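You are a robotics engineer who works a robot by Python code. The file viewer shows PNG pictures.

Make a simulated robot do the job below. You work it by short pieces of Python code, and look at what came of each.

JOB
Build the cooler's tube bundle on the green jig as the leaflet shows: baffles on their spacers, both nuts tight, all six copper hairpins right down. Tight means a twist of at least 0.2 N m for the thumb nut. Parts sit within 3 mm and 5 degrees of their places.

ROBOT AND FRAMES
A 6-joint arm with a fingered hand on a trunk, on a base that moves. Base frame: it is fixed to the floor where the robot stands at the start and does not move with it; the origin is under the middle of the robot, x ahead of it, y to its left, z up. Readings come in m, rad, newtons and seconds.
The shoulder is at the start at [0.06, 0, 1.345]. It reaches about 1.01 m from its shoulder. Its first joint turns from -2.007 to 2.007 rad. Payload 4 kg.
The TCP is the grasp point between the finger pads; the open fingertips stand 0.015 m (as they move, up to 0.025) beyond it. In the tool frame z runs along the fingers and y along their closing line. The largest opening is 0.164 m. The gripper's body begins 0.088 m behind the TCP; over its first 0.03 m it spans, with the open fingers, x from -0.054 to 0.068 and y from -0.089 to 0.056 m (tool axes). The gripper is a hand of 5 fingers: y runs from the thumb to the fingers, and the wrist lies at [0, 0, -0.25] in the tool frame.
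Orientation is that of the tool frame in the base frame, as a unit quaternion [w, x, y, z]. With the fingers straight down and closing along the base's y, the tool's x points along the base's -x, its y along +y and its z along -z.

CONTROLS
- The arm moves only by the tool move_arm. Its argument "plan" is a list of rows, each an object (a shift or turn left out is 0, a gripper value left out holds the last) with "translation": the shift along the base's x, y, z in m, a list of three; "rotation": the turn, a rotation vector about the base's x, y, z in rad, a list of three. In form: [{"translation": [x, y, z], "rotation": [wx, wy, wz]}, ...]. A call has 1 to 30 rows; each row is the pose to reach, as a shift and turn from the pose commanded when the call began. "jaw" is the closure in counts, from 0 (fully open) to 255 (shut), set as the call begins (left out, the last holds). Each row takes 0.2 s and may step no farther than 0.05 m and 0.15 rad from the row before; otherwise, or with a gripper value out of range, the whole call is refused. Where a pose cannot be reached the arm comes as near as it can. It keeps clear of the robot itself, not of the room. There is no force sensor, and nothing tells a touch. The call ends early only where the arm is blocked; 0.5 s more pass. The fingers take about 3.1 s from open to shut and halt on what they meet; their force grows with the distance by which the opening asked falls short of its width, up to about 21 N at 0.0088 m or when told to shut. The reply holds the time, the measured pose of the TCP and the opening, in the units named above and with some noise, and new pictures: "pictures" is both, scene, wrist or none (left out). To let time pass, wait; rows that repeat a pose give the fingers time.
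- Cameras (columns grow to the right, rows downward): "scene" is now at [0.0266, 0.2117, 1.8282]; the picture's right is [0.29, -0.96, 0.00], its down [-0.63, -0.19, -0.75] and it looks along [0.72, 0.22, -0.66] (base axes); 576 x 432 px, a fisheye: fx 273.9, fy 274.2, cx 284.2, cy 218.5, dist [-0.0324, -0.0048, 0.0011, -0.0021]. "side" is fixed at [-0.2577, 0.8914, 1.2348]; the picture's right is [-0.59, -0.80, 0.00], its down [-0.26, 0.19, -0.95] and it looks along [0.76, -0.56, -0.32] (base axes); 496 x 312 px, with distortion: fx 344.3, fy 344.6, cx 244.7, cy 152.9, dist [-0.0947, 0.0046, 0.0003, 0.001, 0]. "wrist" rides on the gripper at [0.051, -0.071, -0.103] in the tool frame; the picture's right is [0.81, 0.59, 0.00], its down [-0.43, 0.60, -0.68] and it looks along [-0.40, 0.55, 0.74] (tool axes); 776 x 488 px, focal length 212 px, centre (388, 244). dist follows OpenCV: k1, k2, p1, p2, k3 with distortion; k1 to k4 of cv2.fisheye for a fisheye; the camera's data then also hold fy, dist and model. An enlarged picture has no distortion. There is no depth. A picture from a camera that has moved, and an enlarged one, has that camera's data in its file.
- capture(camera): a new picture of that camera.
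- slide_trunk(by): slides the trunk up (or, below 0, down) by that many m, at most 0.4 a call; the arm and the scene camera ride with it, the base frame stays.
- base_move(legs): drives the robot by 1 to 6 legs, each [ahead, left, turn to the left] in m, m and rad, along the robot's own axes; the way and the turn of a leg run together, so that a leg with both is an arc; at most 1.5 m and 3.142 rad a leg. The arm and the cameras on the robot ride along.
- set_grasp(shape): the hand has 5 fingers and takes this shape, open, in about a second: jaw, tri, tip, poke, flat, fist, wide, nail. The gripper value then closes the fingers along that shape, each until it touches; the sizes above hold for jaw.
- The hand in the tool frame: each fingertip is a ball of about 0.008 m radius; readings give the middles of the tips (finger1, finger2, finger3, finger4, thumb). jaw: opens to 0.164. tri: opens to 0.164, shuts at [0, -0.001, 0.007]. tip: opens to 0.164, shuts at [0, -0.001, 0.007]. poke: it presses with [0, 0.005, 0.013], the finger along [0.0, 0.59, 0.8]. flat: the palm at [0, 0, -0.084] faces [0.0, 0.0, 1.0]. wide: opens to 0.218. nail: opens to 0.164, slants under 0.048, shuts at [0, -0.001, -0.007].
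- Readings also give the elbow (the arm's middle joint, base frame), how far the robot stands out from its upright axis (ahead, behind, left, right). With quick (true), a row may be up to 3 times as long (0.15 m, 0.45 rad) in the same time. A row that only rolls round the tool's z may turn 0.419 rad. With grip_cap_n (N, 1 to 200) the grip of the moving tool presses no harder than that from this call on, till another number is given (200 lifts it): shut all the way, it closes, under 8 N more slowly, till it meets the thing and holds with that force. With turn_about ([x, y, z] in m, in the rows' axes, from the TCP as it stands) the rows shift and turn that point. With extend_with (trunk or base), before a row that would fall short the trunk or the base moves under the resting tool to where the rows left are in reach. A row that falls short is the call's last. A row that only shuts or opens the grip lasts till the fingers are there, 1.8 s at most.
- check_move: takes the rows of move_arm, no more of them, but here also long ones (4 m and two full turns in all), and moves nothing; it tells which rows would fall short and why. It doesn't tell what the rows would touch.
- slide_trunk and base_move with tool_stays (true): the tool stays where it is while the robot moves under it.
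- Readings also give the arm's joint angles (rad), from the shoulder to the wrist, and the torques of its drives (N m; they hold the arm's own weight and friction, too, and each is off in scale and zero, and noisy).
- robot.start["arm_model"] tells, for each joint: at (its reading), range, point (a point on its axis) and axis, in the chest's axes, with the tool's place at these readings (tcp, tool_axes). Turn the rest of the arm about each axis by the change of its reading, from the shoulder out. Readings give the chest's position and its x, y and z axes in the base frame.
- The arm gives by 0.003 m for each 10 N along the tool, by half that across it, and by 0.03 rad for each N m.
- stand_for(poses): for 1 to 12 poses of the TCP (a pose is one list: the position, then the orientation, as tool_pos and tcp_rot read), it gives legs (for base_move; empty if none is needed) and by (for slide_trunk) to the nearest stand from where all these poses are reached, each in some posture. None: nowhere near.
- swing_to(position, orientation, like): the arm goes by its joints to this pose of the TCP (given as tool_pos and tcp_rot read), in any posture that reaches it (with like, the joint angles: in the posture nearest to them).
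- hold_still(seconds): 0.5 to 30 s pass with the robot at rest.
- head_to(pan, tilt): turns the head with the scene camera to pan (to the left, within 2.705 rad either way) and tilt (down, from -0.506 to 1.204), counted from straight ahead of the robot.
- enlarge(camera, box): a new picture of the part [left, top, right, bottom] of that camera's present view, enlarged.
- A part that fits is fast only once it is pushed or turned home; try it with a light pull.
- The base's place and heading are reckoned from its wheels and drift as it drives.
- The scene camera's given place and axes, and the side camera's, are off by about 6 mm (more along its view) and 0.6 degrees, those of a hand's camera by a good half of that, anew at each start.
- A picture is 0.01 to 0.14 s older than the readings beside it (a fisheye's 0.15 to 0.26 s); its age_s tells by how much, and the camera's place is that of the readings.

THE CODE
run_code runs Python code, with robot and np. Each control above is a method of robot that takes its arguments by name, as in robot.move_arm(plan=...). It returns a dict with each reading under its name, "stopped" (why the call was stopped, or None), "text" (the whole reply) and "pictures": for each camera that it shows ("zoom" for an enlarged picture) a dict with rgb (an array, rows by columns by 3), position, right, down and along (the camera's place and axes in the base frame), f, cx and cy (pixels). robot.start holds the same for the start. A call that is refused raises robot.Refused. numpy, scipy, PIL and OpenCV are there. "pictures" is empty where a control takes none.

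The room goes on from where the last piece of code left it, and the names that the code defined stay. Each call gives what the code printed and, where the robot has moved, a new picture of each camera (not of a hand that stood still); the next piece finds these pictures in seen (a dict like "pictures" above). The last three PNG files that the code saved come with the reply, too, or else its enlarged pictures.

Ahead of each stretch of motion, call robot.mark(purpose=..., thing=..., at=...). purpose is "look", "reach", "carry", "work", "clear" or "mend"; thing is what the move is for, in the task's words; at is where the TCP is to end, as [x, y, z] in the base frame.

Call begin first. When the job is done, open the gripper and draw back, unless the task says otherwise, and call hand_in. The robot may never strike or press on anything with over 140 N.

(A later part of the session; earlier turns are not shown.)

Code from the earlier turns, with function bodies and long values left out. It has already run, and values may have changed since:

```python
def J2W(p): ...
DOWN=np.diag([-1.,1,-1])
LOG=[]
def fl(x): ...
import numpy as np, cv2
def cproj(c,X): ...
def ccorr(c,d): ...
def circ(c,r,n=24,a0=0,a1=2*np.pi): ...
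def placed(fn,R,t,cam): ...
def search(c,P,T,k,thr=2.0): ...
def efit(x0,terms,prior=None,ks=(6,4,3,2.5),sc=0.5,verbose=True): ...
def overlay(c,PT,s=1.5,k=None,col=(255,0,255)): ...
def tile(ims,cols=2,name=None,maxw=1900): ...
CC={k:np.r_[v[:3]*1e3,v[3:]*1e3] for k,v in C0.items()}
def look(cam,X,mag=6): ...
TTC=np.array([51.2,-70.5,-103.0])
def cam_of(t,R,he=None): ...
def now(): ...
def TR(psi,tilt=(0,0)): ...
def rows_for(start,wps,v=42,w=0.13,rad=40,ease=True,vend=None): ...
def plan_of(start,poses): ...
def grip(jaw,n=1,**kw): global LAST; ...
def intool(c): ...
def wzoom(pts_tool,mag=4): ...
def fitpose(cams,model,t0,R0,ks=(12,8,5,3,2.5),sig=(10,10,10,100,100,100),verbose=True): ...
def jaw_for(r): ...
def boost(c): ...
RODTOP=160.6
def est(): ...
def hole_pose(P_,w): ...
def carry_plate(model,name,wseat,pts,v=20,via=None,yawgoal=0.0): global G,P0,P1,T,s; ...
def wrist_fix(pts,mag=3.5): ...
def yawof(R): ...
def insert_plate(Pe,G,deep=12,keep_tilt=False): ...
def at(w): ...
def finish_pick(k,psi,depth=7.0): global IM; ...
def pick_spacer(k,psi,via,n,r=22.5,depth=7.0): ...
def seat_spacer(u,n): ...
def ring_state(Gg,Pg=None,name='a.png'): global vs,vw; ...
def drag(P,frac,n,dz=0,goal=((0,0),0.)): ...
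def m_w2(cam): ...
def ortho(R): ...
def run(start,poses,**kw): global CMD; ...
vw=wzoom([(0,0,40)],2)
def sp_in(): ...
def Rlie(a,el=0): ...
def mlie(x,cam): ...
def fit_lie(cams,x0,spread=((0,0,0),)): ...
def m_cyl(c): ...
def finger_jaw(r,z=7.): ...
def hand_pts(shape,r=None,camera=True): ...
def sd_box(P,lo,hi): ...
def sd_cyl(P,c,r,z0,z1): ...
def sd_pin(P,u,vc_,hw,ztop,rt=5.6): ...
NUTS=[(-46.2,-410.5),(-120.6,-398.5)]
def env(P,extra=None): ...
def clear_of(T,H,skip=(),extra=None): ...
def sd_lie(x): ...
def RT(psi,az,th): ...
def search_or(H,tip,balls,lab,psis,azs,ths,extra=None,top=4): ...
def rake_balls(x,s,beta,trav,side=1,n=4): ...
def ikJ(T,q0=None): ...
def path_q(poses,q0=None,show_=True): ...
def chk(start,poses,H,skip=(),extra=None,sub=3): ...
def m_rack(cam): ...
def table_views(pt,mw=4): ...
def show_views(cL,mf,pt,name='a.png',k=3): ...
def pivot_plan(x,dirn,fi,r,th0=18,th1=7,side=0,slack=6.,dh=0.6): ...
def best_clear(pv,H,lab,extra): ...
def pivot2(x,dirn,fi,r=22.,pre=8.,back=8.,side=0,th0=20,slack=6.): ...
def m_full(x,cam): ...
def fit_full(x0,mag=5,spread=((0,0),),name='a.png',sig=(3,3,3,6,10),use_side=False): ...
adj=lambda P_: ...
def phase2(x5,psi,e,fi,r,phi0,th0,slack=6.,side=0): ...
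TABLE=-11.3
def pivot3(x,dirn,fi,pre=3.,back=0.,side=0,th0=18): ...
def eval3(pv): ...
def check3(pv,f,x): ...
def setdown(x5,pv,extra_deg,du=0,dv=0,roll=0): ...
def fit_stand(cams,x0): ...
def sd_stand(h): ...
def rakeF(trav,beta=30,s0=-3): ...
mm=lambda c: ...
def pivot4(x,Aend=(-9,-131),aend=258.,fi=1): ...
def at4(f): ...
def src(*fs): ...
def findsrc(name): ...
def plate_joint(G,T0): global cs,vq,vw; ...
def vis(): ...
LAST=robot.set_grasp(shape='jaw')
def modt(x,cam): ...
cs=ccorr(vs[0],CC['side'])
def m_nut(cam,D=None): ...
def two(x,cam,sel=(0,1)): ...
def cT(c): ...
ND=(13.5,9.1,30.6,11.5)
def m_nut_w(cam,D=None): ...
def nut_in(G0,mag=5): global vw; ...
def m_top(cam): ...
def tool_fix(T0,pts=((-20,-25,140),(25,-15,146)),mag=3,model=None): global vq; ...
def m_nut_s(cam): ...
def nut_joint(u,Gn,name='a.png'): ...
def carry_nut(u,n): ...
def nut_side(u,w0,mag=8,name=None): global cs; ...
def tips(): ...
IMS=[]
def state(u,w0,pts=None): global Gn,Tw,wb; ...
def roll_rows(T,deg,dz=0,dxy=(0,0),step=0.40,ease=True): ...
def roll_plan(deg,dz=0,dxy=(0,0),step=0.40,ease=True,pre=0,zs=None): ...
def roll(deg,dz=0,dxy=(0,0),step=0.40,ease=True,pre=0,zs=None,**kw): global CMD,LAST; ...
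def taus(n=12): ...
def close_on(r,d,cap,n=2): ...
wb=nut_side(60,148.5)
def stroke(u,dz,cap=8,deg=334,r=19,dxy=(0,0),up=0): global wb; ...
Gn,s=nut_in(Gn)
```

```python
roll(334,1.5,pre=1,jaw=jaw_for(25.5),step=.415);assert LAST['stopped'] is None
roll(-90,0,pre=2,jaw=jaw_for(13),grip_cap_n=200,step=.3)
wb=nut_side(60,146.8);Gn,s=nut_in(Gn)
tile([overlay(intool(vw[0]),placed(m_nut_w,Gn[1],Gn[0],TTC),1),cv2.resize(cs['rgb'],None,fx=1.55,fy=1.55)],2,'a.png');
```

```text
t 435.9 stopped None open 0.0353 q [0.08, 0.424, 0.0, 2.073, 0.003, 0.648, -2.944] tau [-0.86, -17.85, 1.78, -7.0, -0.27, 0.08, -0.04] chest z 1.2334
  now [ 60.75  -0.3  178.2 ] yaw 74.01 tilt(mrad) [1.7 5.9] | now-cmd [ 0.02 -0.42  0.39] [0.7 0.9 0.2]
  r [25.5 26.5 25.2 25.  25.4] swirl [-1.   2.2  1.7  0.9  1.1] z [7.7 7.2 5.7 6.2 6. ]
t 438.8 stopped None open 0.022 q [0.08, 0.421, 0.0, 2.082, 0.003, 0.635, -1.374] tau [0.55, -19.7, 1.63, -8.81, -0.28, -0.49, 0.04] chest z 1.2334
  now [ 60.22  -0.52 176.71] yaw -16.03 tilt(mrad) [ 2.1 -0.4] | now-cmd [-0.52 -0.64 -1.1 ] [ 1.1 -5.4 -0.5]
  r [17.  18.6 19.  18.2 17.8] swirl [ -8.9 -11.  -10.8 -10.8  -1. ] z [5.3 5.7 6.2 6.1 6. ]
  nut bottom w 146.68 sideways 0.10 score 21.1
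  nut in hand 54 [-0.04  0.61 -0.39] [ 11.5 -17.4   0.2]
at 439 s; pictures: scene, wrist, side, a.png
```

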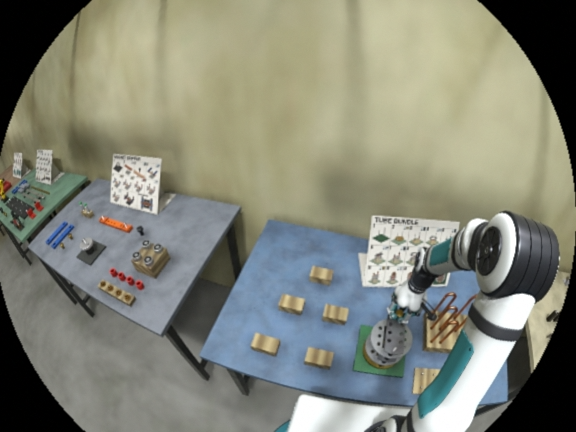

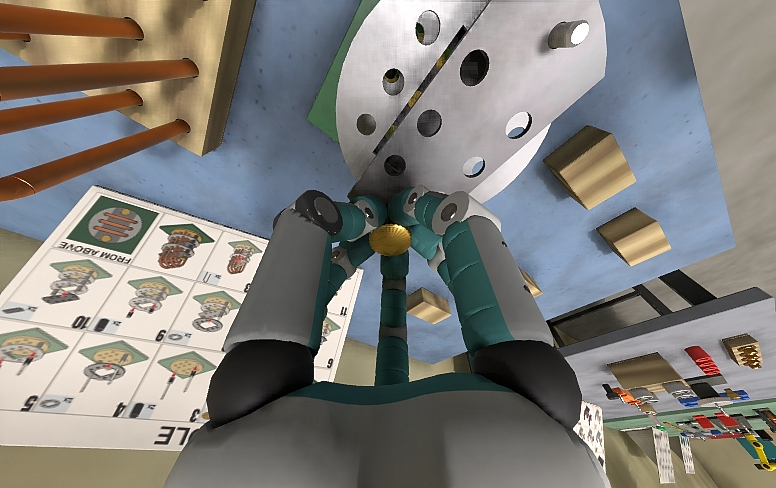

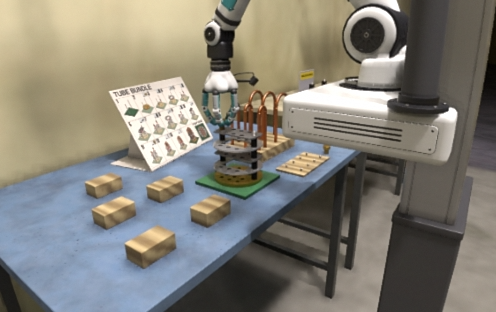

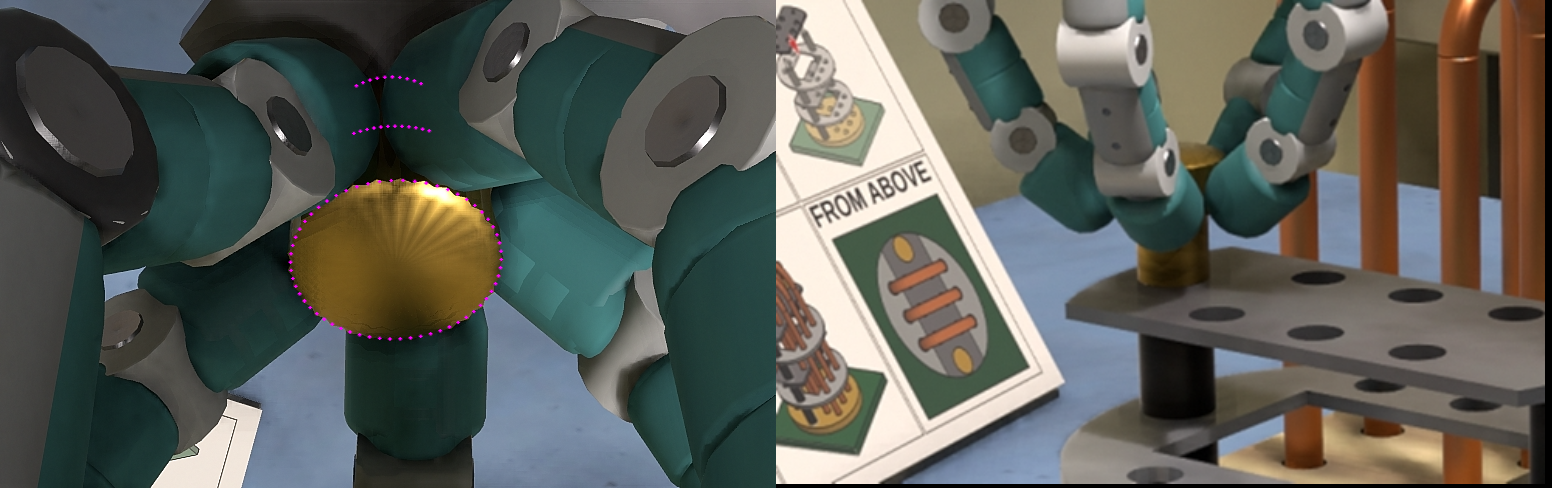

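```python
TQ=[]
def tq():
    f=np.array(LAST['fingertips'])*1e3;a=(np.degrees(np.arctan2(f[:,1],f[:,0]))-np.array([-18,54,126,198,-90])+180)%360-180
    TQ.append((LAST['time_s'],LAST['joint angles'][6],LAST['joint torques'][6],a[:4].mean(),a[4],np.hypot(f[:,0],f[:,1]).mean()))
tq();Z=[vw[0]['rgb']]
for k in range(3):
    roll(-20,0,step=.3,ease=False);tq();Z.append(wzoom([Gn[0]+(0,0,6)],5)[0]['rgb'])
print(np.round(TQ,3))
tile([z[60:420,190:600] for z in Z],4,'a.png');
```

```text
t 439.7 stopped None open 0.022 q [0.079, 0.424, 0.0, 2.077, 0.0, 0.646, -1.025] tau [0.81, -20.4, 1.63, -9.03, -0.41, -0.51, 0.13] chest z 1.2334
  now [ 58.85  -1.1  175.36] yaw -35.79 tilt(mrad) [-0.8  5.9] | now-cmd [-1.88 -1.22 -2.45] [-1.8  0.9  3.6]
  r [17.2 17.4 18.9 19.  17.8] swirl [-7.5 -7.1 -4.4 -6.2  0. ] z [6.1 5.9 5.4 6.6 6.4]
t 440.5 stopped None open 0.0221 q [0.079, 0.424, 0.0, 2.079, 0.0, 0.644, -0.681] tau [2.12, -19.69, 1.65, -9.43, -0.83, -0.57, 0.27] chest z 1.2329
  now [ 59.     0.61 176.17] yaw -55.49 tilt(mrad) [0.2 6.9] | now-cmd [-1.73  0.49 -1.64] [-0.7  1.9  8.9]
  r [17.3 17.2 18.1 18.3 17.8] swirl [-4.1 -4.3  2.3 -0.9  0. ] z [5.6 5.2 5.7 6.4 6.4]
t 441.4 stopped None open 0.0223 q [0.075, 0.426, 0.0, 2.075, -0.005, 0.648, -0.326] tau [2.73, -20.07, 1.59, -9.11, -0.57, -0.63, 0.36] chest z 1.2329
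  now [ 60.33   1.76 175.72] yaw -75.31 tilt(mrad) [-2.9  9.3] | now-cmd [-0.41  1.65 -2.1 ] [-3.8  4.3 12. ]
  r [17.3 17.9 18.1 18.3 17.8] swirl [-4.1 -7.   2.3 -0.9  0. ] z [5.6 6.  5.7 6.4 6.4]
[[438.8    -1.374   0.04  -10.342  -0.966  18.141]
 [439.7    -1.025   0.13   -6.307   0.     18.057]
 [440.5    -0.681   0.27   -1.743   0.     17.728]
 [441.4    -0.326   0.36   -2.415   0.     17.874]]
at 441 s; pictures: scene, wrist, side, a.png
```

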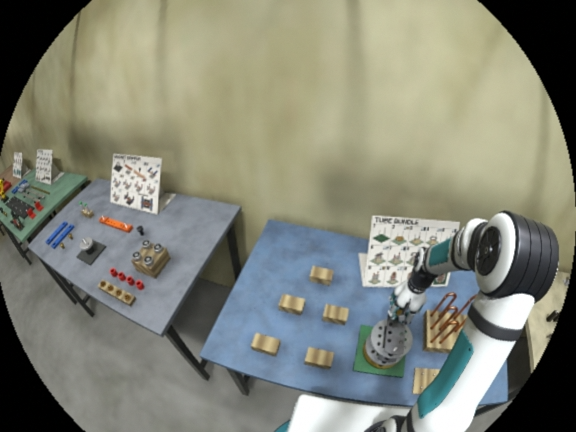

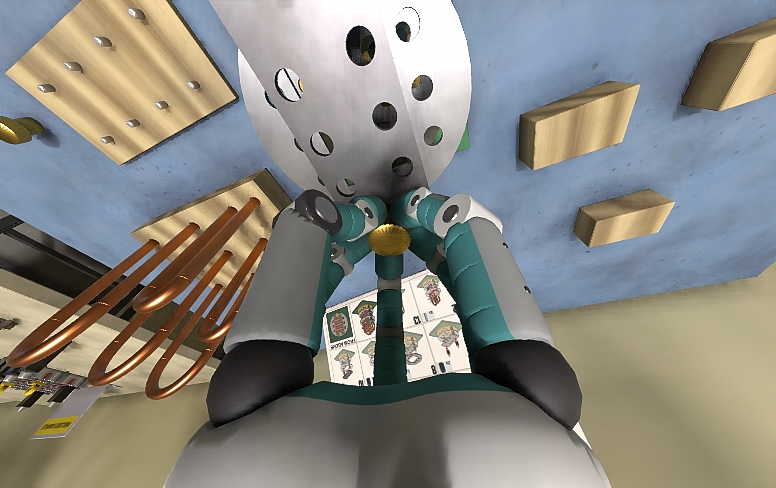

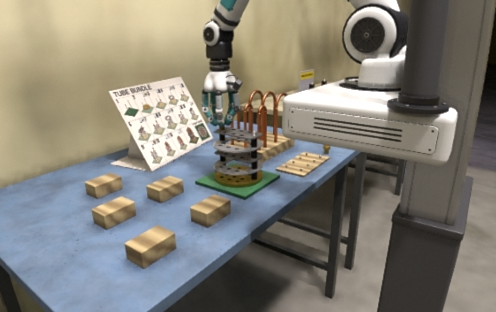

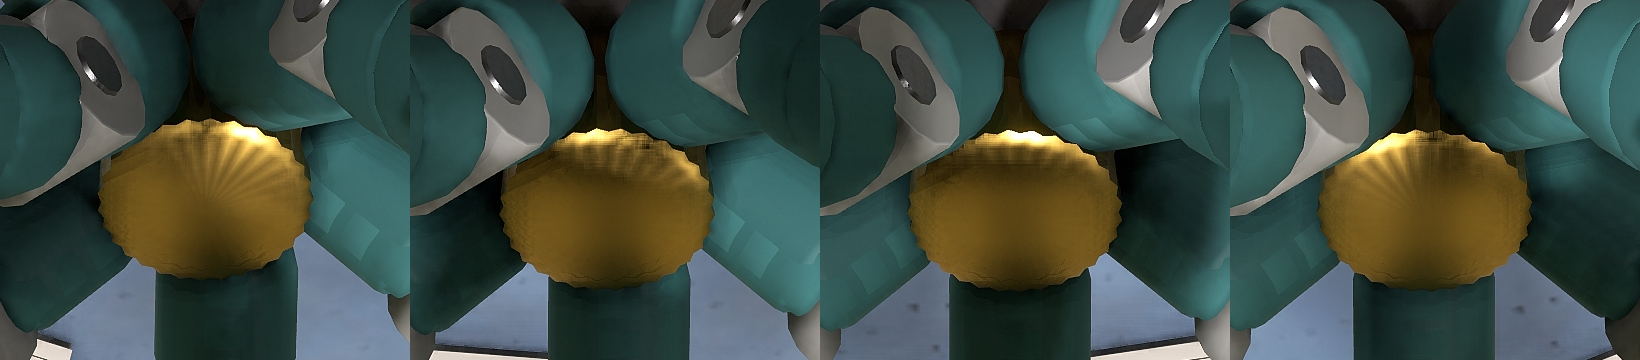

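```python
def teeth(Gn):
    """phase of the knurl round the head's top rim, in the jig frame"""
    v=wzoom([Gn[0]+(0,0,3)],6)[0];c=boost(intool(v));g=fitpose([c],m_nut_w,*Gn,ks=(12,8,5),sig=(1,1,3,8,8,.1),verbose=False)
    a=np.radians(np.arange(0,360,.75));P=g[0]+np.c_[13.5*np.cos(a),13.5*np.sin(a),0*a];Tn=np.c_[-np.sin(a),np.cos(a),0*a]
    q,n,ok,w=search(c,P,Tn,7);p=cproj(c,P);p2=cproj(c,P+(P-g[0])/13.5);e=((q-p)*n).sum(1)/((p2-p)*n).sum(1);ok=ok&(np.abs(e)<.9)
    from scipy.ndimage import median_filter
    e=np.where(ok,e,0);e=np.where(ok,e-np.convolve(np.r_[e[-20:],e,e[:20]],np.ones(41)/41,'same')[20:-20],0)
    sp=[(abs((e*np.exp(-1j*N*a)).sum()),N) for N in range(20,40)];am,N=max(sp);ph=-np.angle((e*np.exp(-1j*N*a)).sum())/N
    yaw=np.degrees(yawof(now()[1]@DOWN));out=(yaw-np.degrees(ph))%(360/N);print('  teeth',N,'amp %.1f'%am,'phase in jig frame %.1f of %.1f'%(out,360/N));return v['rgb']
Z=[teeth(Gn)]
robot.mark(purpose='clear',thing='first thumb nut',at=fl(J2W((60,0,215))))
grip(jaw_for(27.5));Z.append(teeth(Gn));wb=nut_side(60,146.7)
tile([z[60:420,190:600] for z in Z]+[IMS[-1]],3,'a.png');
```

```text
teeth 30 amp 32.3 phase in jig frame 6.8 of 12.0
t 442.7 stopped None open 0.0391 q [0.077, 0.424, 0.0, 2.073, -0.009, 0.651, -0.312] tau [-0.25, -18.26, 1.78, -6.3, -0.24, 0.08, -0.06] chest z 1.2355
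  tips [[26.2, -8.9, 6.7], [16.0, 21.8, 5.7], [-16.0, 21.4, 6.2], [-25.6, -7.8, 6.1], [0.5, -27.5, 7.3]] r [27.7 27.  26.7 26.8 27.5]
  teeth 30 amp 30.9 phase in jig frame 7.8 of 12.0
  nut bottom w 146.67 sideways 0.17 score 22.9
at 443 s; pictures: scene, wrist, side, a.png
```

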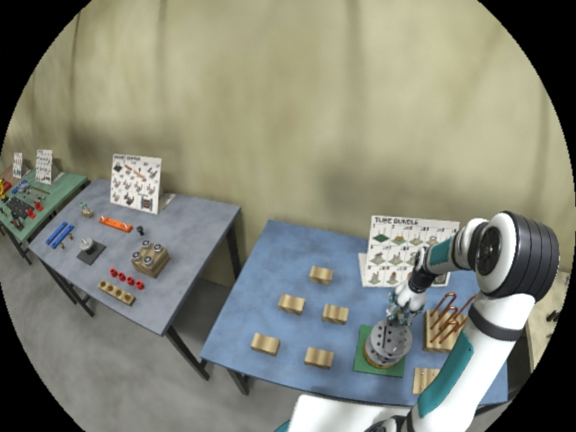

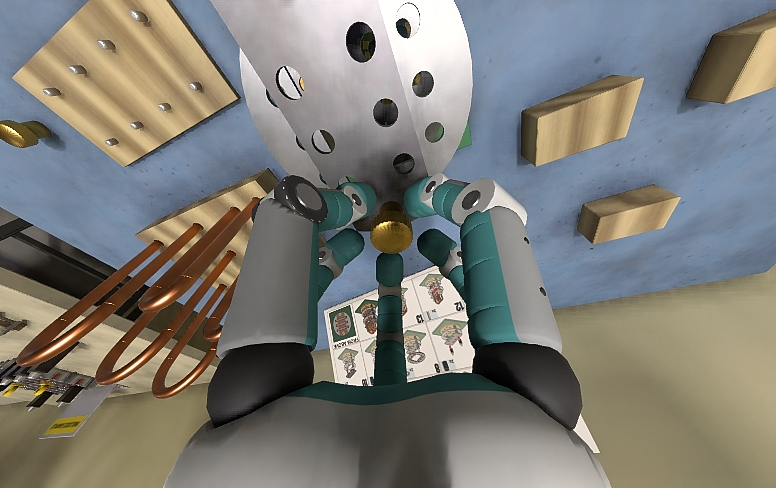

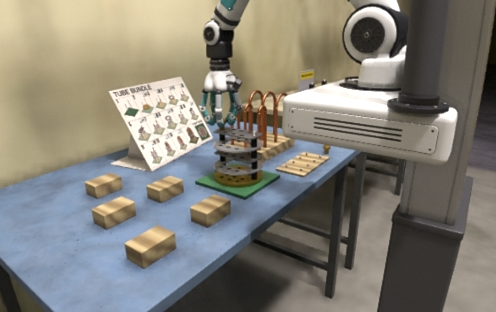

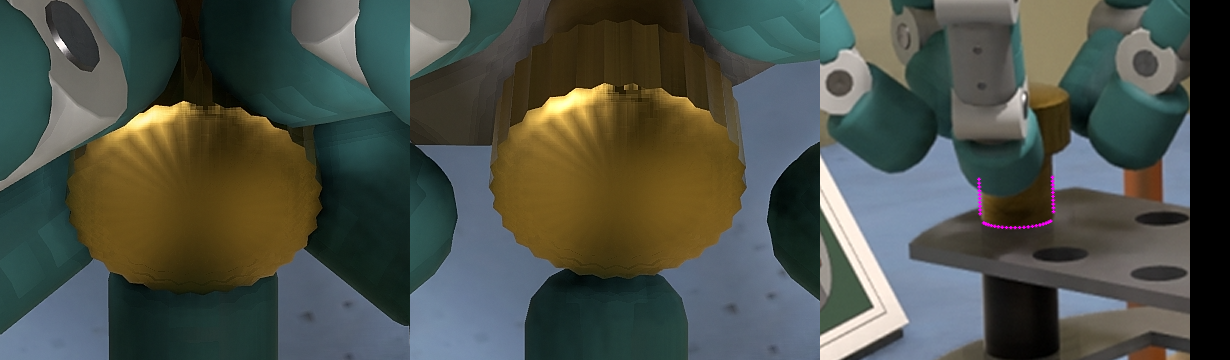

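```python
EX={'nut1':lambda P:sd_cyl(P,(60,0),13.9,146,177.4)}
nB=NUTS[0];T=est();wp=[((60,0,215),T[1]),((-60,-130,212),TR(-35)),((nB[0],nB[1],130),TR(0)),((nB[0],nB[1],48),TR(0))]
rows=rows_for(T,wp,42,0.13,25,True,None);print(len(rows));assert chk(rows[1],rows[2:],hand_pts('jaw',28),extra=EX)>6
print(robot.check_move(plan=plan_of(T,rows))['text'][:60])
robot.mark(purpose='reach',thing='second thumb nut',at=fl(J2W((nB[0],nB[1],19))))
run(T,rows);assert LAST['stopped'] is None
def fix_on_nut(c):
    T0=est();v=look('wrist',[(c[0],c[1],8)],6)[0];cw=boost(dict(v,**cam_of(*T0)));cs=ccorr(look('side',[(c[0],c[1],5)],8)[0],CC['side'])
    m=lambda x,cam:placed(m_nut,np.eye(3),np.array([c[0]+x[0],c[1]+x[1],TABLE+ND[2]]),cam);cT=lambda x:dict(cw,**cam_of(T0[0]+x[2:],T0[1]))
    x,sd=efit(np.zeros(5),[(cT,m),((lambda x:cs),m)],prior=lambda x:x/np.array([.3,.3,1,1,1]),ks=(20,14,8,5,4));print(np.round(x,2),np.round(sd,2),'reading-est',now()[0]-T0[0])
    tile([overlay(dict(cT(x),rgb=v['rgb']),m(x,cT(x)['t']),1),overlay(cs,m(x,cs['t']),1.55)],2,'a.png');return (T0[0]+x[2:],T0[1]),(c[0]+x[0],c[1]+x[1])
st,nB=fix_on_nut(nB)
```

```text
18
  clearance (np.float64(17.7), 'nuts', 'f1.2')
every row is in reach
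fingertips at the last pose, as now be
t 447.5 stopped None open 0.0383 q [1.011, 0.819, 0.0, 1.827, -0.005, 0.497, -2.574] tau [-0.77, -22.18, 1.62, -5.64, -0.2, 0.15, -0.04] chest z 1.2328
  now [-120.47 -400.28   46.36] yaw -0.10 tilt(mrad) [0.2 4.3]
  aim [-120.38 -399.13   48.  ] yaw 0.00 tilt(mrad) [0. 0.] | now-cmd [ 0.16 -2.12 -1.39] [-0.9 -0.7 -1.8]
 fit: [(48, 80, 0.74), (88, 101, 0.46)]
[ 0.42 -0.79 -0.85 -0.45 -1.03] [0.09 0.16 0.11 0.18 0.18] reading-est [-1.56    0.0132 -2.2344]
at 447 s; pictures: scene, wrist, side, a.png
```

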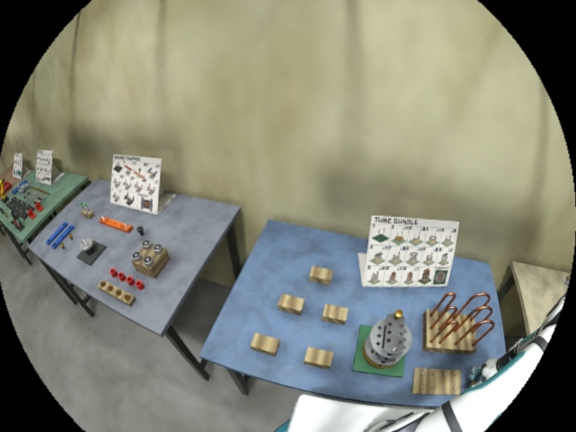

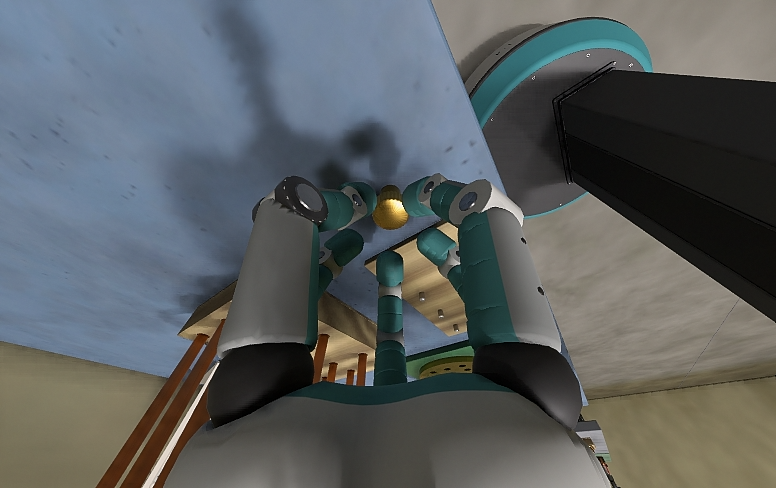

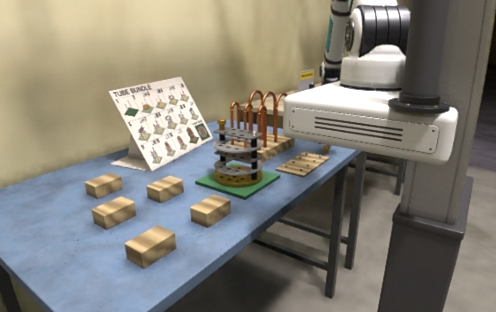

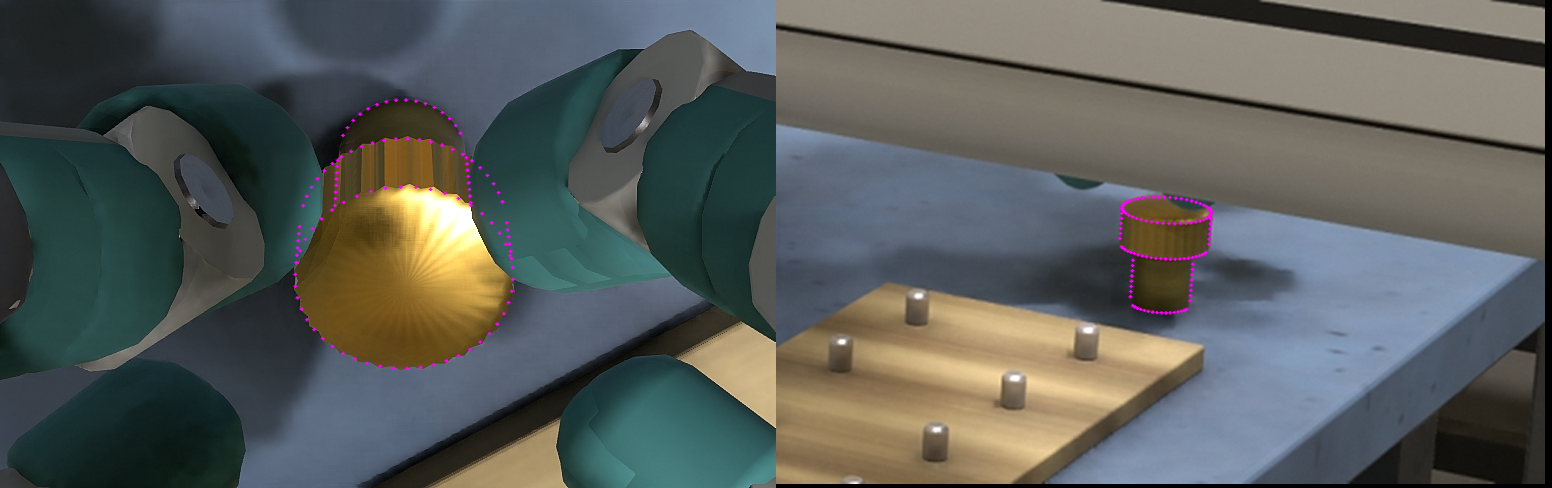

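```python
NUTS.pop(0);rows=rows_for(st,[((nB[0],nB[1],38),TR(0)),((nB[0],nB[1],18.5),TR(0))],12,.13,4,True,None);assert chk(st,rows,hand_pts('jaw',28))>5
run(st,rows)
Gn,s=nut_in((np.array([0,0,-1.3]),DOWN.T));assert np.hypot(*Gn[0][:2])<2.5 and -4<Gn[0][2]<1
grip(jaw_for(19),grip_cap_n=6)
Gn,s=nut_in(Gn);assert s>45 and np.hypot(*Gn[0][:2])<1.5 and -5<Gn[0][2]<0.5
carry_nut(-60,'second thumb nut')
Tw,Pn,bot=nut_joint(-60,Gn)
```

```text
clearance (np.float64(14.6), 'table', 'f1.2')
t 448.5 stopped None open 0.0383 q [1.009, 0.885, 0.0, 1.803, -0.005, 0.457, -2.573] tau [-0.49, -23.76, 1.73, -5.07, -0.18, -0.09, 0.0] chest z 1.2329
  now [-120.1  -399.49   18.71] yaw -0.01 tilt(mrad) [1.1 6.6]
  aim [-119.96 -399.92   18.5 ] yaw 0.00 tilt(mrad) [0. 0.] | now-cmd [ 0.74 -2.16  0.04] [ 0.1  1.6 -0.2]
  nut in hand 72 [ 0.89 -0.22 -0.41] [-1.3 -1.8  0. ]
t 449.6 stopped None open 0.0267 q [1.009, 0.885, 0.0, 1.803, -0.005, 0.456, -2.573] tau [-0.56, -23.17, 1.88, -5.31, -0.24, 0.03, -0.07] chest z 1.2328
  tips [[17.9, -6.1, 5.7], [11.4, 16.8, 6.3], [-12.0, 16.5, 5.6], [-19.5, -6.1, 4.5], [0.2, -19.9, 5.8]] r [18.9 20.3 20.4 20.4 19.9]
  nut in hand 63 [-0.18 -0.   -1.34] [ -2.1 -22.9  -0. ]
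30 18.25
  clearance (np.float64(23.1), 'stack', 'f1.2')
t 456.5 stopped None open 0.0268 q [0.101, 0.134, 0.0, 2.45, 0.002, 0.56, -1.672] tau [-0.03, -11.92, 1.89, -5.9, -0.11, -0.02, -0.1] chest z 1.2338
  now [-62.7    2.18 193.05] yaw -0.09 tilt(mrad) [-0.3  3.9]
  aim [-60.     0.   194.86] yaw 0.00 tilt(mrad) [0. 0.] | now-cmd [-0.98  0.04 -0.96] [-1.3 -1.1 -1.6]
[[17.2, -5.1, 5.7], [11.3, 16.0, 4.6], [-12.0, 16.5, 5.6], [-18.5, -5.6, 5.8], [0.0, -19.7, 5.6]] 19.391876887004745
 fit: [(98, 113, 0.19), (93, 108, 0.18)]
  tool [-62.07   0.48 194.53] yaw -0.01 tilt(mrad) [10.4  0.9] sd [0.06 0.13 0.19 1.55 0.94 0.65] minus est [-0.59 -0.44  0.27 10.43  0.86 -0.25]
  nut in hand 53 [-0.61  0.29 -1.74] [ 5.9 12.9 -0.1]
 fit: [(51, 55, 0.26), (37, 37, 0.31)]
  nut [-61.3    0.98 195.97] yaw(mrad) -0.1 tilt(mrad) [ 6.3 10.6] bottom [-61.63   1.17 165.37] | hand camera alone [-61.88   0.89 165.68] [0.04 0.05 0.06 2.98 3.33]
at 457 s; pictures: scene, wrist, side, a.png
```

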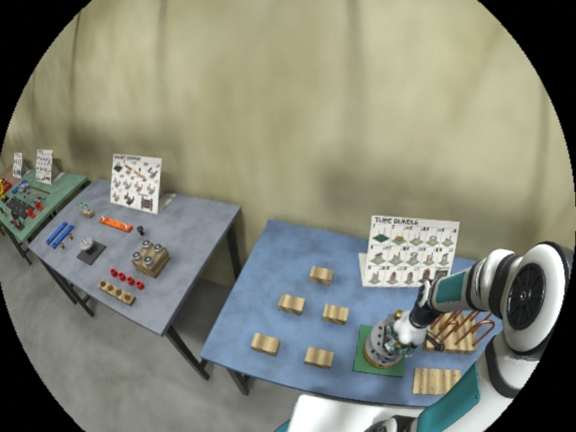

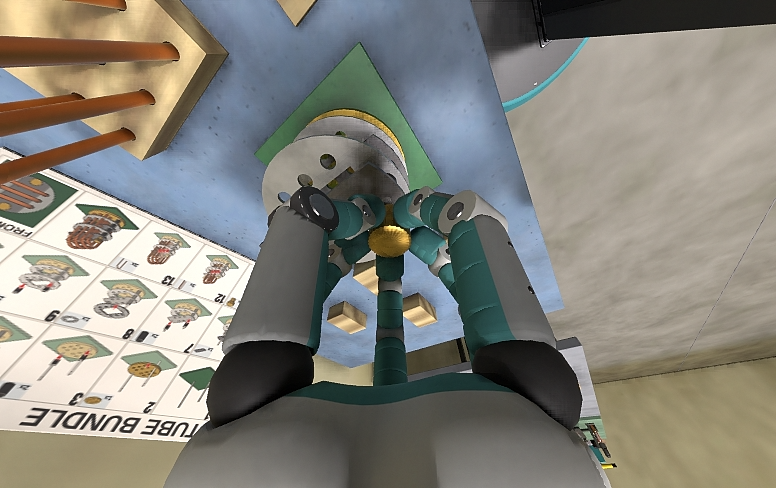

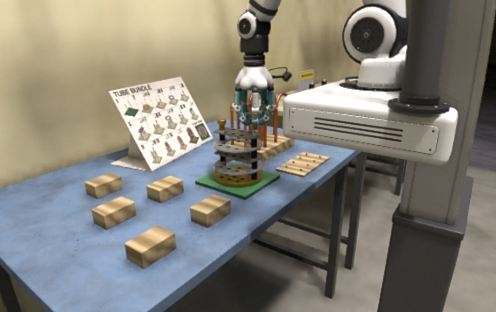

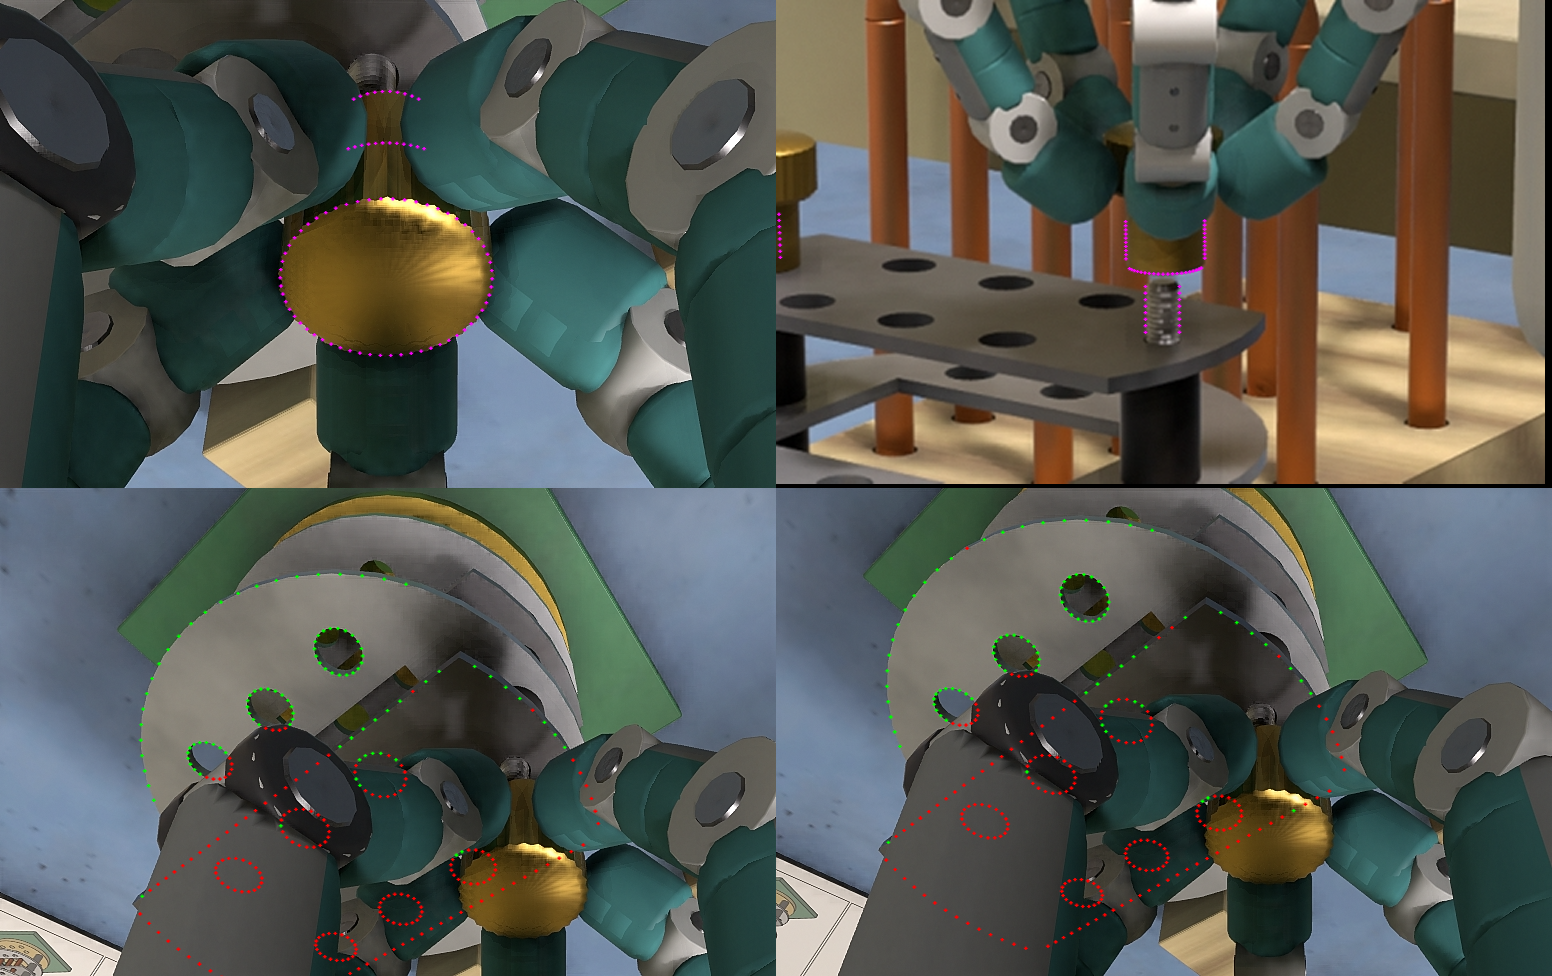

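```python
T=est();dl=np.r_[np.array([-60,0])-bot[:2],0];gap=bot[2]-RODTOP
run(T,[(T[0]+dl*a+(0,0,-z),T[1]) for a,z in ((.8,.8),(1,2.2),(1,gap+.5),(1,gap+3.5),(1,gap+6.5),(1,gap+8.7))]);tips()
wb=nut_side(-60,152.5);G1=Gn;Gn,s=nut_in(Gn);assert wb<154
r=robot.check_move(plan=roll_plan(-260,-1.2)[0])['text'];print(r[:300]);assert r.startswith('every row')
robot.mark(purpose='work',thing='second thumb nut, screwed down',at=fl(J2W((-60,0,176))))
roll(-260,-1.3);assert LAST['stopped'] is None
wb=nut_side(-60,151.5);Gn,s=nut_in(Gn)
tile([overlay(intool(vw[0]),placed(m_nut_w,Gn[1],Gn[0],TTC),1)]+IMS[-2:],3,'a.png');
```

```text
t 458.0 stopped None open 0.0277 q [0.103, 0.178, 0.0, 2.447, 0.0, 0.52, -1.672] tau [-0.04, -13.04, 1.65, -5.4, -0.11, 0.14, -0.07] chest z 1.2339
  now [-60.04   0.62 180.27] yaw -0.09 tilt(mrad) [-0.7  5. ]
  aim [-59.85  -0.25 180.79] yaw 0.00 tilt(mrad) [ 0. -0.] | now-cmd [ 0.05 -0.35 -0.28] [-1.7  0.  -1.6]
  r [18.9 20.3 18.5 19.6 19.7] swirl [-1.8  1.2  0.9  4.1  0. ] z [5.5 4.9 5.2 5.1 5.6]
  nut bottom w 151.83 sideways -0.41 score 21.3
  nut in hand 63 [-0.43 -0.14 -2.04] [-3.5 -2.   0. ]
every row is in reach
fingertips at the last pose, as now bent (base frame): [[0.511, 0.29, 0.985], [0.488, 0.286, 0.985], [0.478, 0.307, 0.985], [0.495, 0.322, 0.985], [0.514, 0.312, 0.985]]
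t 460.9 stopped None open 0.0282 q [0.11, 0.182, 0.0, 2.445, 0.012, 0.52, 2.852] tau [1.03, -12.87, 1.71, -4.37, -0.37, 0.41, -0.04] chest z 1.2338
  now [-60.1    1.37 179.99] yaw 99.74 tilt(mrad) [6.6 7.1] | now-cmd [-0.01  0.4   0.74] [ 5.6  2.1 -4.5]
  r [18.7 19.2 18.5 19.6 20.2] swirl [-1.  -2.7  0.9  4.1 -1.1] z [4.7 4.6 5.2 5.1 4.9]
  nut bottom w 151.06 sideways -0.10 score 23.3
  nut in hand 60 [-0.44 -0.4  -2.04] [3.1 6.8 0. ]
at 461 s; pictures: scene, wrist, side, a.png
```

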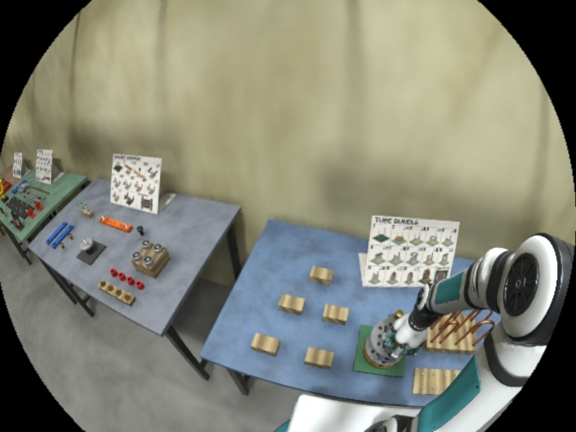

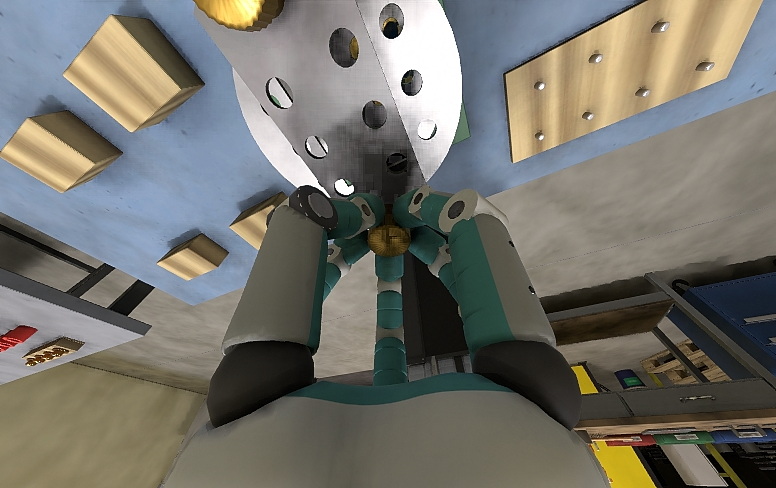

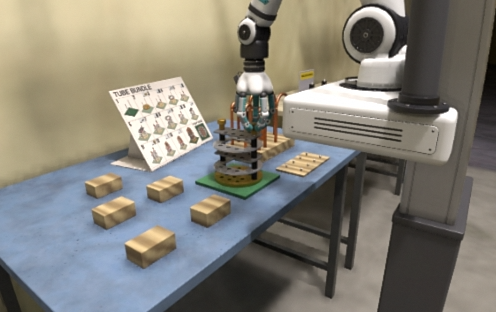

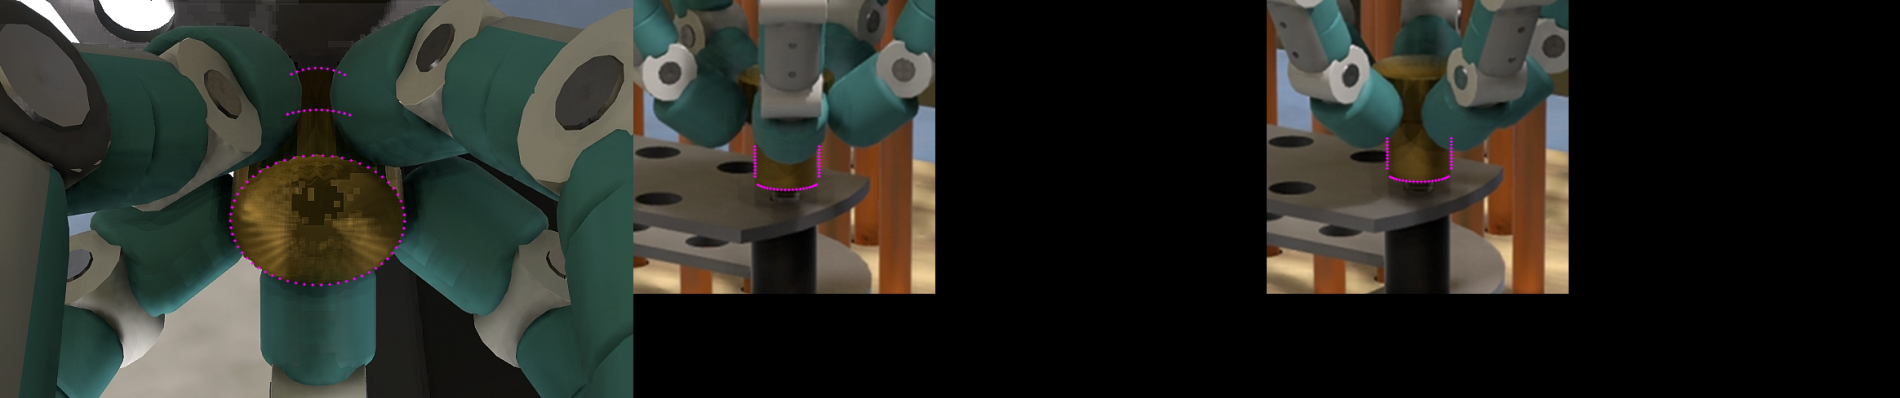

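```python
r=robot.check_move(plan=roll_plan(334,0)[0])['text'];print(r[:100]);assert r.startswith('every row')
for k in range(3):
    w0=wb;stroke(-60,-1.16);assert 0.6<w0-wb<1.8,(w0,wb)
Gn,s=nut_in(Gn)
tile([overlay(intool(vw[0]),placed(m_nut_w,Gn[1],Gn[0],TTC),1)]+IMS[-2:],3,'a.png');
```

```text
every row is in reach
fingertips at the last pose, as now bent (base frame): [[0.504, 0.286, 0.985],
t 465.3 stopped None open 0.0345 q [0.108, 0.18, 0.0, 2.449, 0.003, 0.518, -2.974] tau [0.1, -12.1, 1.64, -5.95, -0.22, 0.09, -0.01] chest z 1.2339
  now [-60.78  -0.44 180.16] yaw 74.13 tilt(mrad) [1.9 4.8] | now-cmd [-0.69 -1.41  0.91] [ 0.9 -0.2  2.2]
  r [25.5 25.8 25.4 24.9 24.3] swirl [-1.  -2.4  1.3  1.   1.2] z [6.2 7.3 7.4 5.5 7.4]
t 469.7 stopped None open 0.0272 q [0.11, 0.187, 0.0, 2.449, 0.016, 0.511, 2.845] tau [-1.06, -12.34, 1.5, -5.41, -0.09, 0.32, -0.09] chest z 1.2339
  now [-58.96  -0.18 176.33] yaw 99.97 tilt(mrad) [7.8 4.5] | now-cmd [ 1.13 -1.15 -1.75] [ 6.8 -0.4 -0.6]
  r [19.3 17.8 19.6 20.  19.3] swirl [-1.1  0.6  2.8 -1.5 -0.6] z [4.9 4.7 5.4 5.  5.3]
  nut bottom w 149.89 sideways -0.02 score 17.1
t 474.4 stopped None open 0.0346 q [0.112, 0.188, 0.0, 2.445, 0.016, 0.517, -2.99] tau [-0.78, -12.73, 1.59, -6.05, -0.19, -0.06, -0.02] chest z 1.2338
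  now [-60.74  -0.03 175.82] yaw 74.20 tilt(mrad) [7.1 8.4] | now-cmd [-0.65 -1.   -2.27] [6.1 3.4 3.6]
  r [25.2 25.3 25.1 25.6 24.6] swirl [-0.3  1.   0.1  0.7  0.2] z [7.  7.4 7.3 4.9 5.5]
t 478.6 stopped None open 0.0262 q [0.108, 0.192, 0.0, 2.445, 0.012, 0.511, 2.854] tau [-1.41, -13.72, 1.59, -6.21, -0.03, 0.21, -0.03] chest z 1.2339
  now [-59.11  -0.68 176.9 ] yaw 99.85 tilt(mrad) [5.5 6.6] | now-cmd [ 0.98 -1.65 -0.03] [ 4.4  1.6 -2.6]
  r [19.4 18.2 19.  19.5 18.9] swirl [-0.6 -1.9 -0.2  1.8 -1.5] z [5.8 6.1 5.9 5.1 6.2]
  nut bottom w 145.88 sideways 0.16 score 21.9
Traceback (most recent call last):
  File "code178", line 3, in <module>
    w0=wb;stroke(-60,-1.16);assert 0.6<w0-wb<1.8,(w0,wb)
                                   ^^^^^^^^^^^^^
AssertionError: (np.float64(149.88574227384854), np.float64(145.88199283042104))
at 479 s; pictures: scene, wrist, side, 1477_zoom.png, 1483_zoom.png
```

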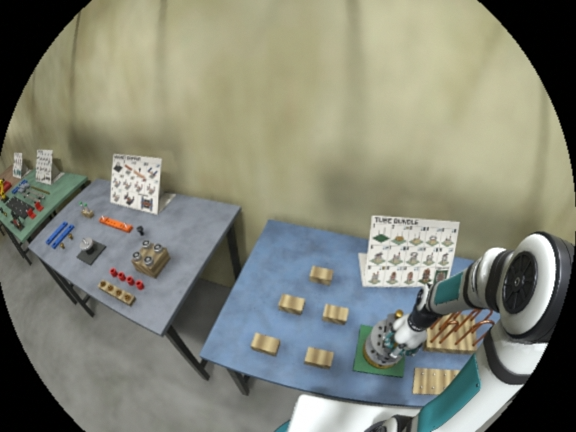

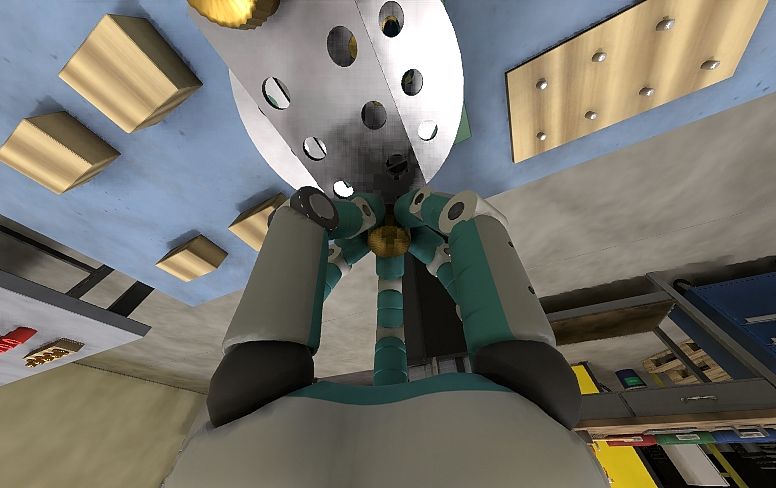

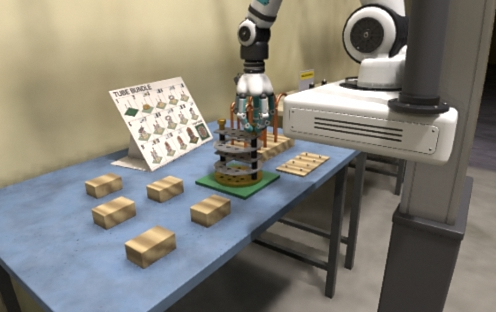

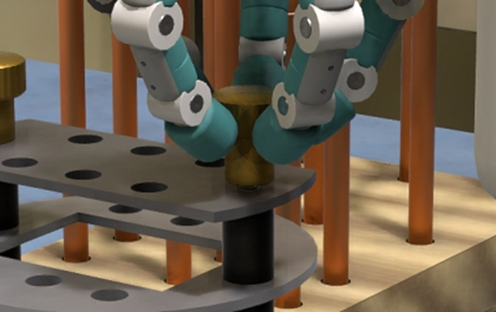

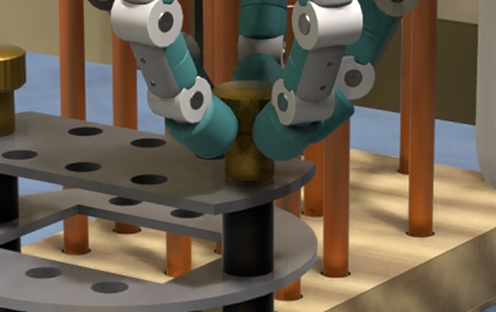

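```python
def nut_top_side(u,wt):
    global cs
    cs=ccorr(look('side',[(u,0,wt-12)],8)[0],CC['side'])
    def m(x,cam): return placed(lambda c:circ((0,0,0),13.5,60),np.eye(3),np.array([u+x[0]*.81,x[0]*.58,wt+x[1]]),cam)
    x,sd=efit([0,0],[((lambda x:boost(cs)),m)],prior=lambda x:x/np.array([.3,2]),ks=(5,4,3),verbose=False);print('  nut top %.2f -> bottom %.2f'%(wt+x[1],wt+x[1]-ND[2]));IMS.append(overlay(cs,m(x,cs['t']),1.55)[60:420,200:570]);return wt+x[1]-ND[2]
wb=nut_top_side(-60,148.7+30.6)
roll(330,0.5,pre=1,jaw=jaw_for(25.5),step=.415);assert LAST['stopped'] is None
roll(-332,-1.1,pre=1,jaw=jaw_for(19),grip_cap_n=8,step=.415);assert LAST['stopped'] is None
wb=nut_top_side(-60,wb-1.15+30.6)
roll(332,1.5,pre=1,jaw=jaw_for(25.5),step=.415);assert LAST['stopped'] is None
Gn,s=nut_in(Gn)
roll(-210,-0.6,pre=2,jaw=jaw_for(13),grip_cap_n=200,step=.35);TQ=[];tq()
wb=nut_top_side(-60,146.9+30.6);Gn,s=nut_in(Gn)
tile([overlay(intool(vw[0]),placed(m_nut_w,Gn[1],Gn[0],TTC),1)[60:420,200:570]]+IMS[-3:],4,'a.png');
```

```text
nut top 179.50 -> bottom 148.90
t 483.2 stopped None open 0.0359 q [0.11, 0.188, 0.0, 2.447, 0.017, 0.513, -2.916] tau [-0.16, -12.61, 1.48, -5.88, -0.12, 0.0, -0.09] chest z 1.2338
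  now [-59.74   0.73 176.83] yaw 69.98 tilt(mrad) [7.8 5.9] | now-cmd [ 0.35 -0.24 -0.59] [ 6.8  0.9 -0.4]
  r [25.  25.2 25.8 25.2 24.7] swirl [-0.1 -1.1  0.2  2.2 -0.2] z [6.1 5.9 5.6 5.2 5.9]
t 487.6 stopped None open 0.0282 q [0.11, 0.195, 0.0, 2.445, 0.009, 0.508, 2.889] tau [-0.22, -13.4, 1.82, -6.42, -0.42, -0.22, -0.08] chest z 1.2338
  now [-60.98   0.12 176.27] yaw 97.91 tilt(mrad) [3.9 8.2] | now-cmd [-0.89 -0.84 -0.06] [ 2.9  3.2 -1.5]
  r [18.7 18.2 20.  19.7 20.1] swirl [-1.4 -0.3 -1.2 -0.6  0.6] z [4.5 4.7 5.1 6.1 4.9]
  nut top 178.22 -> bottom 147.62
t 492.3 stopped None open 0.0343 q [0.11, 0.188, 0.0, 2.445, 0.012, 0.513, -2.913] tau [-0.91, -12.17, 1.62, -6.06, -0.27, 0.06, 0.0] chest z 1.2338
  now [-58.94   0.51 177.07] yaw 70.11 tilt(mrad) [4.5 5.4] | now-cmd [ 1.15 -0.46 -0.76] [3.5 0.4 2. ]
  r [24.9 24.6 24.9 25.3 25. ] swirl [ 2.2  0.8  1.7 -0.5  0. ] z [6.2 6.1 7.3 7.4 6.6]
  nut in hand 71 [-0.31 -0.37 -0.26] [7.9 1.7 0.1]
t 496.2 stopped None open 0.0217 q [0.105, 0.19, 0.0, 2.447, 0.0, 0.506, 0.775] tau [0.68, -13.93, 1.54, -5.48, -0.34, 0.42, 0.0] chest z 1.2338
  now [-59.81   2.52 174.34] yaw -140.22 tilt(mrad) [-1.1  5.4] | now-cmd [ 0.28  1.55 -2.88] [-2.2  0.4 -3.9]
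  r [17.7 18.  18.4 18.1 18.3] swirl [ 1.3 -1.3 -1.9 -2.   1.3] z [6.  6.5 6.  5.1 6.4]
  nut top 177.58 -> bottom 146.98
  nut in hand 57 [ 0.02 -0.44 -1.66] [-1.4  7.6  0. ]
at 496 s; pictures: scene, wrist, side, a.png
```

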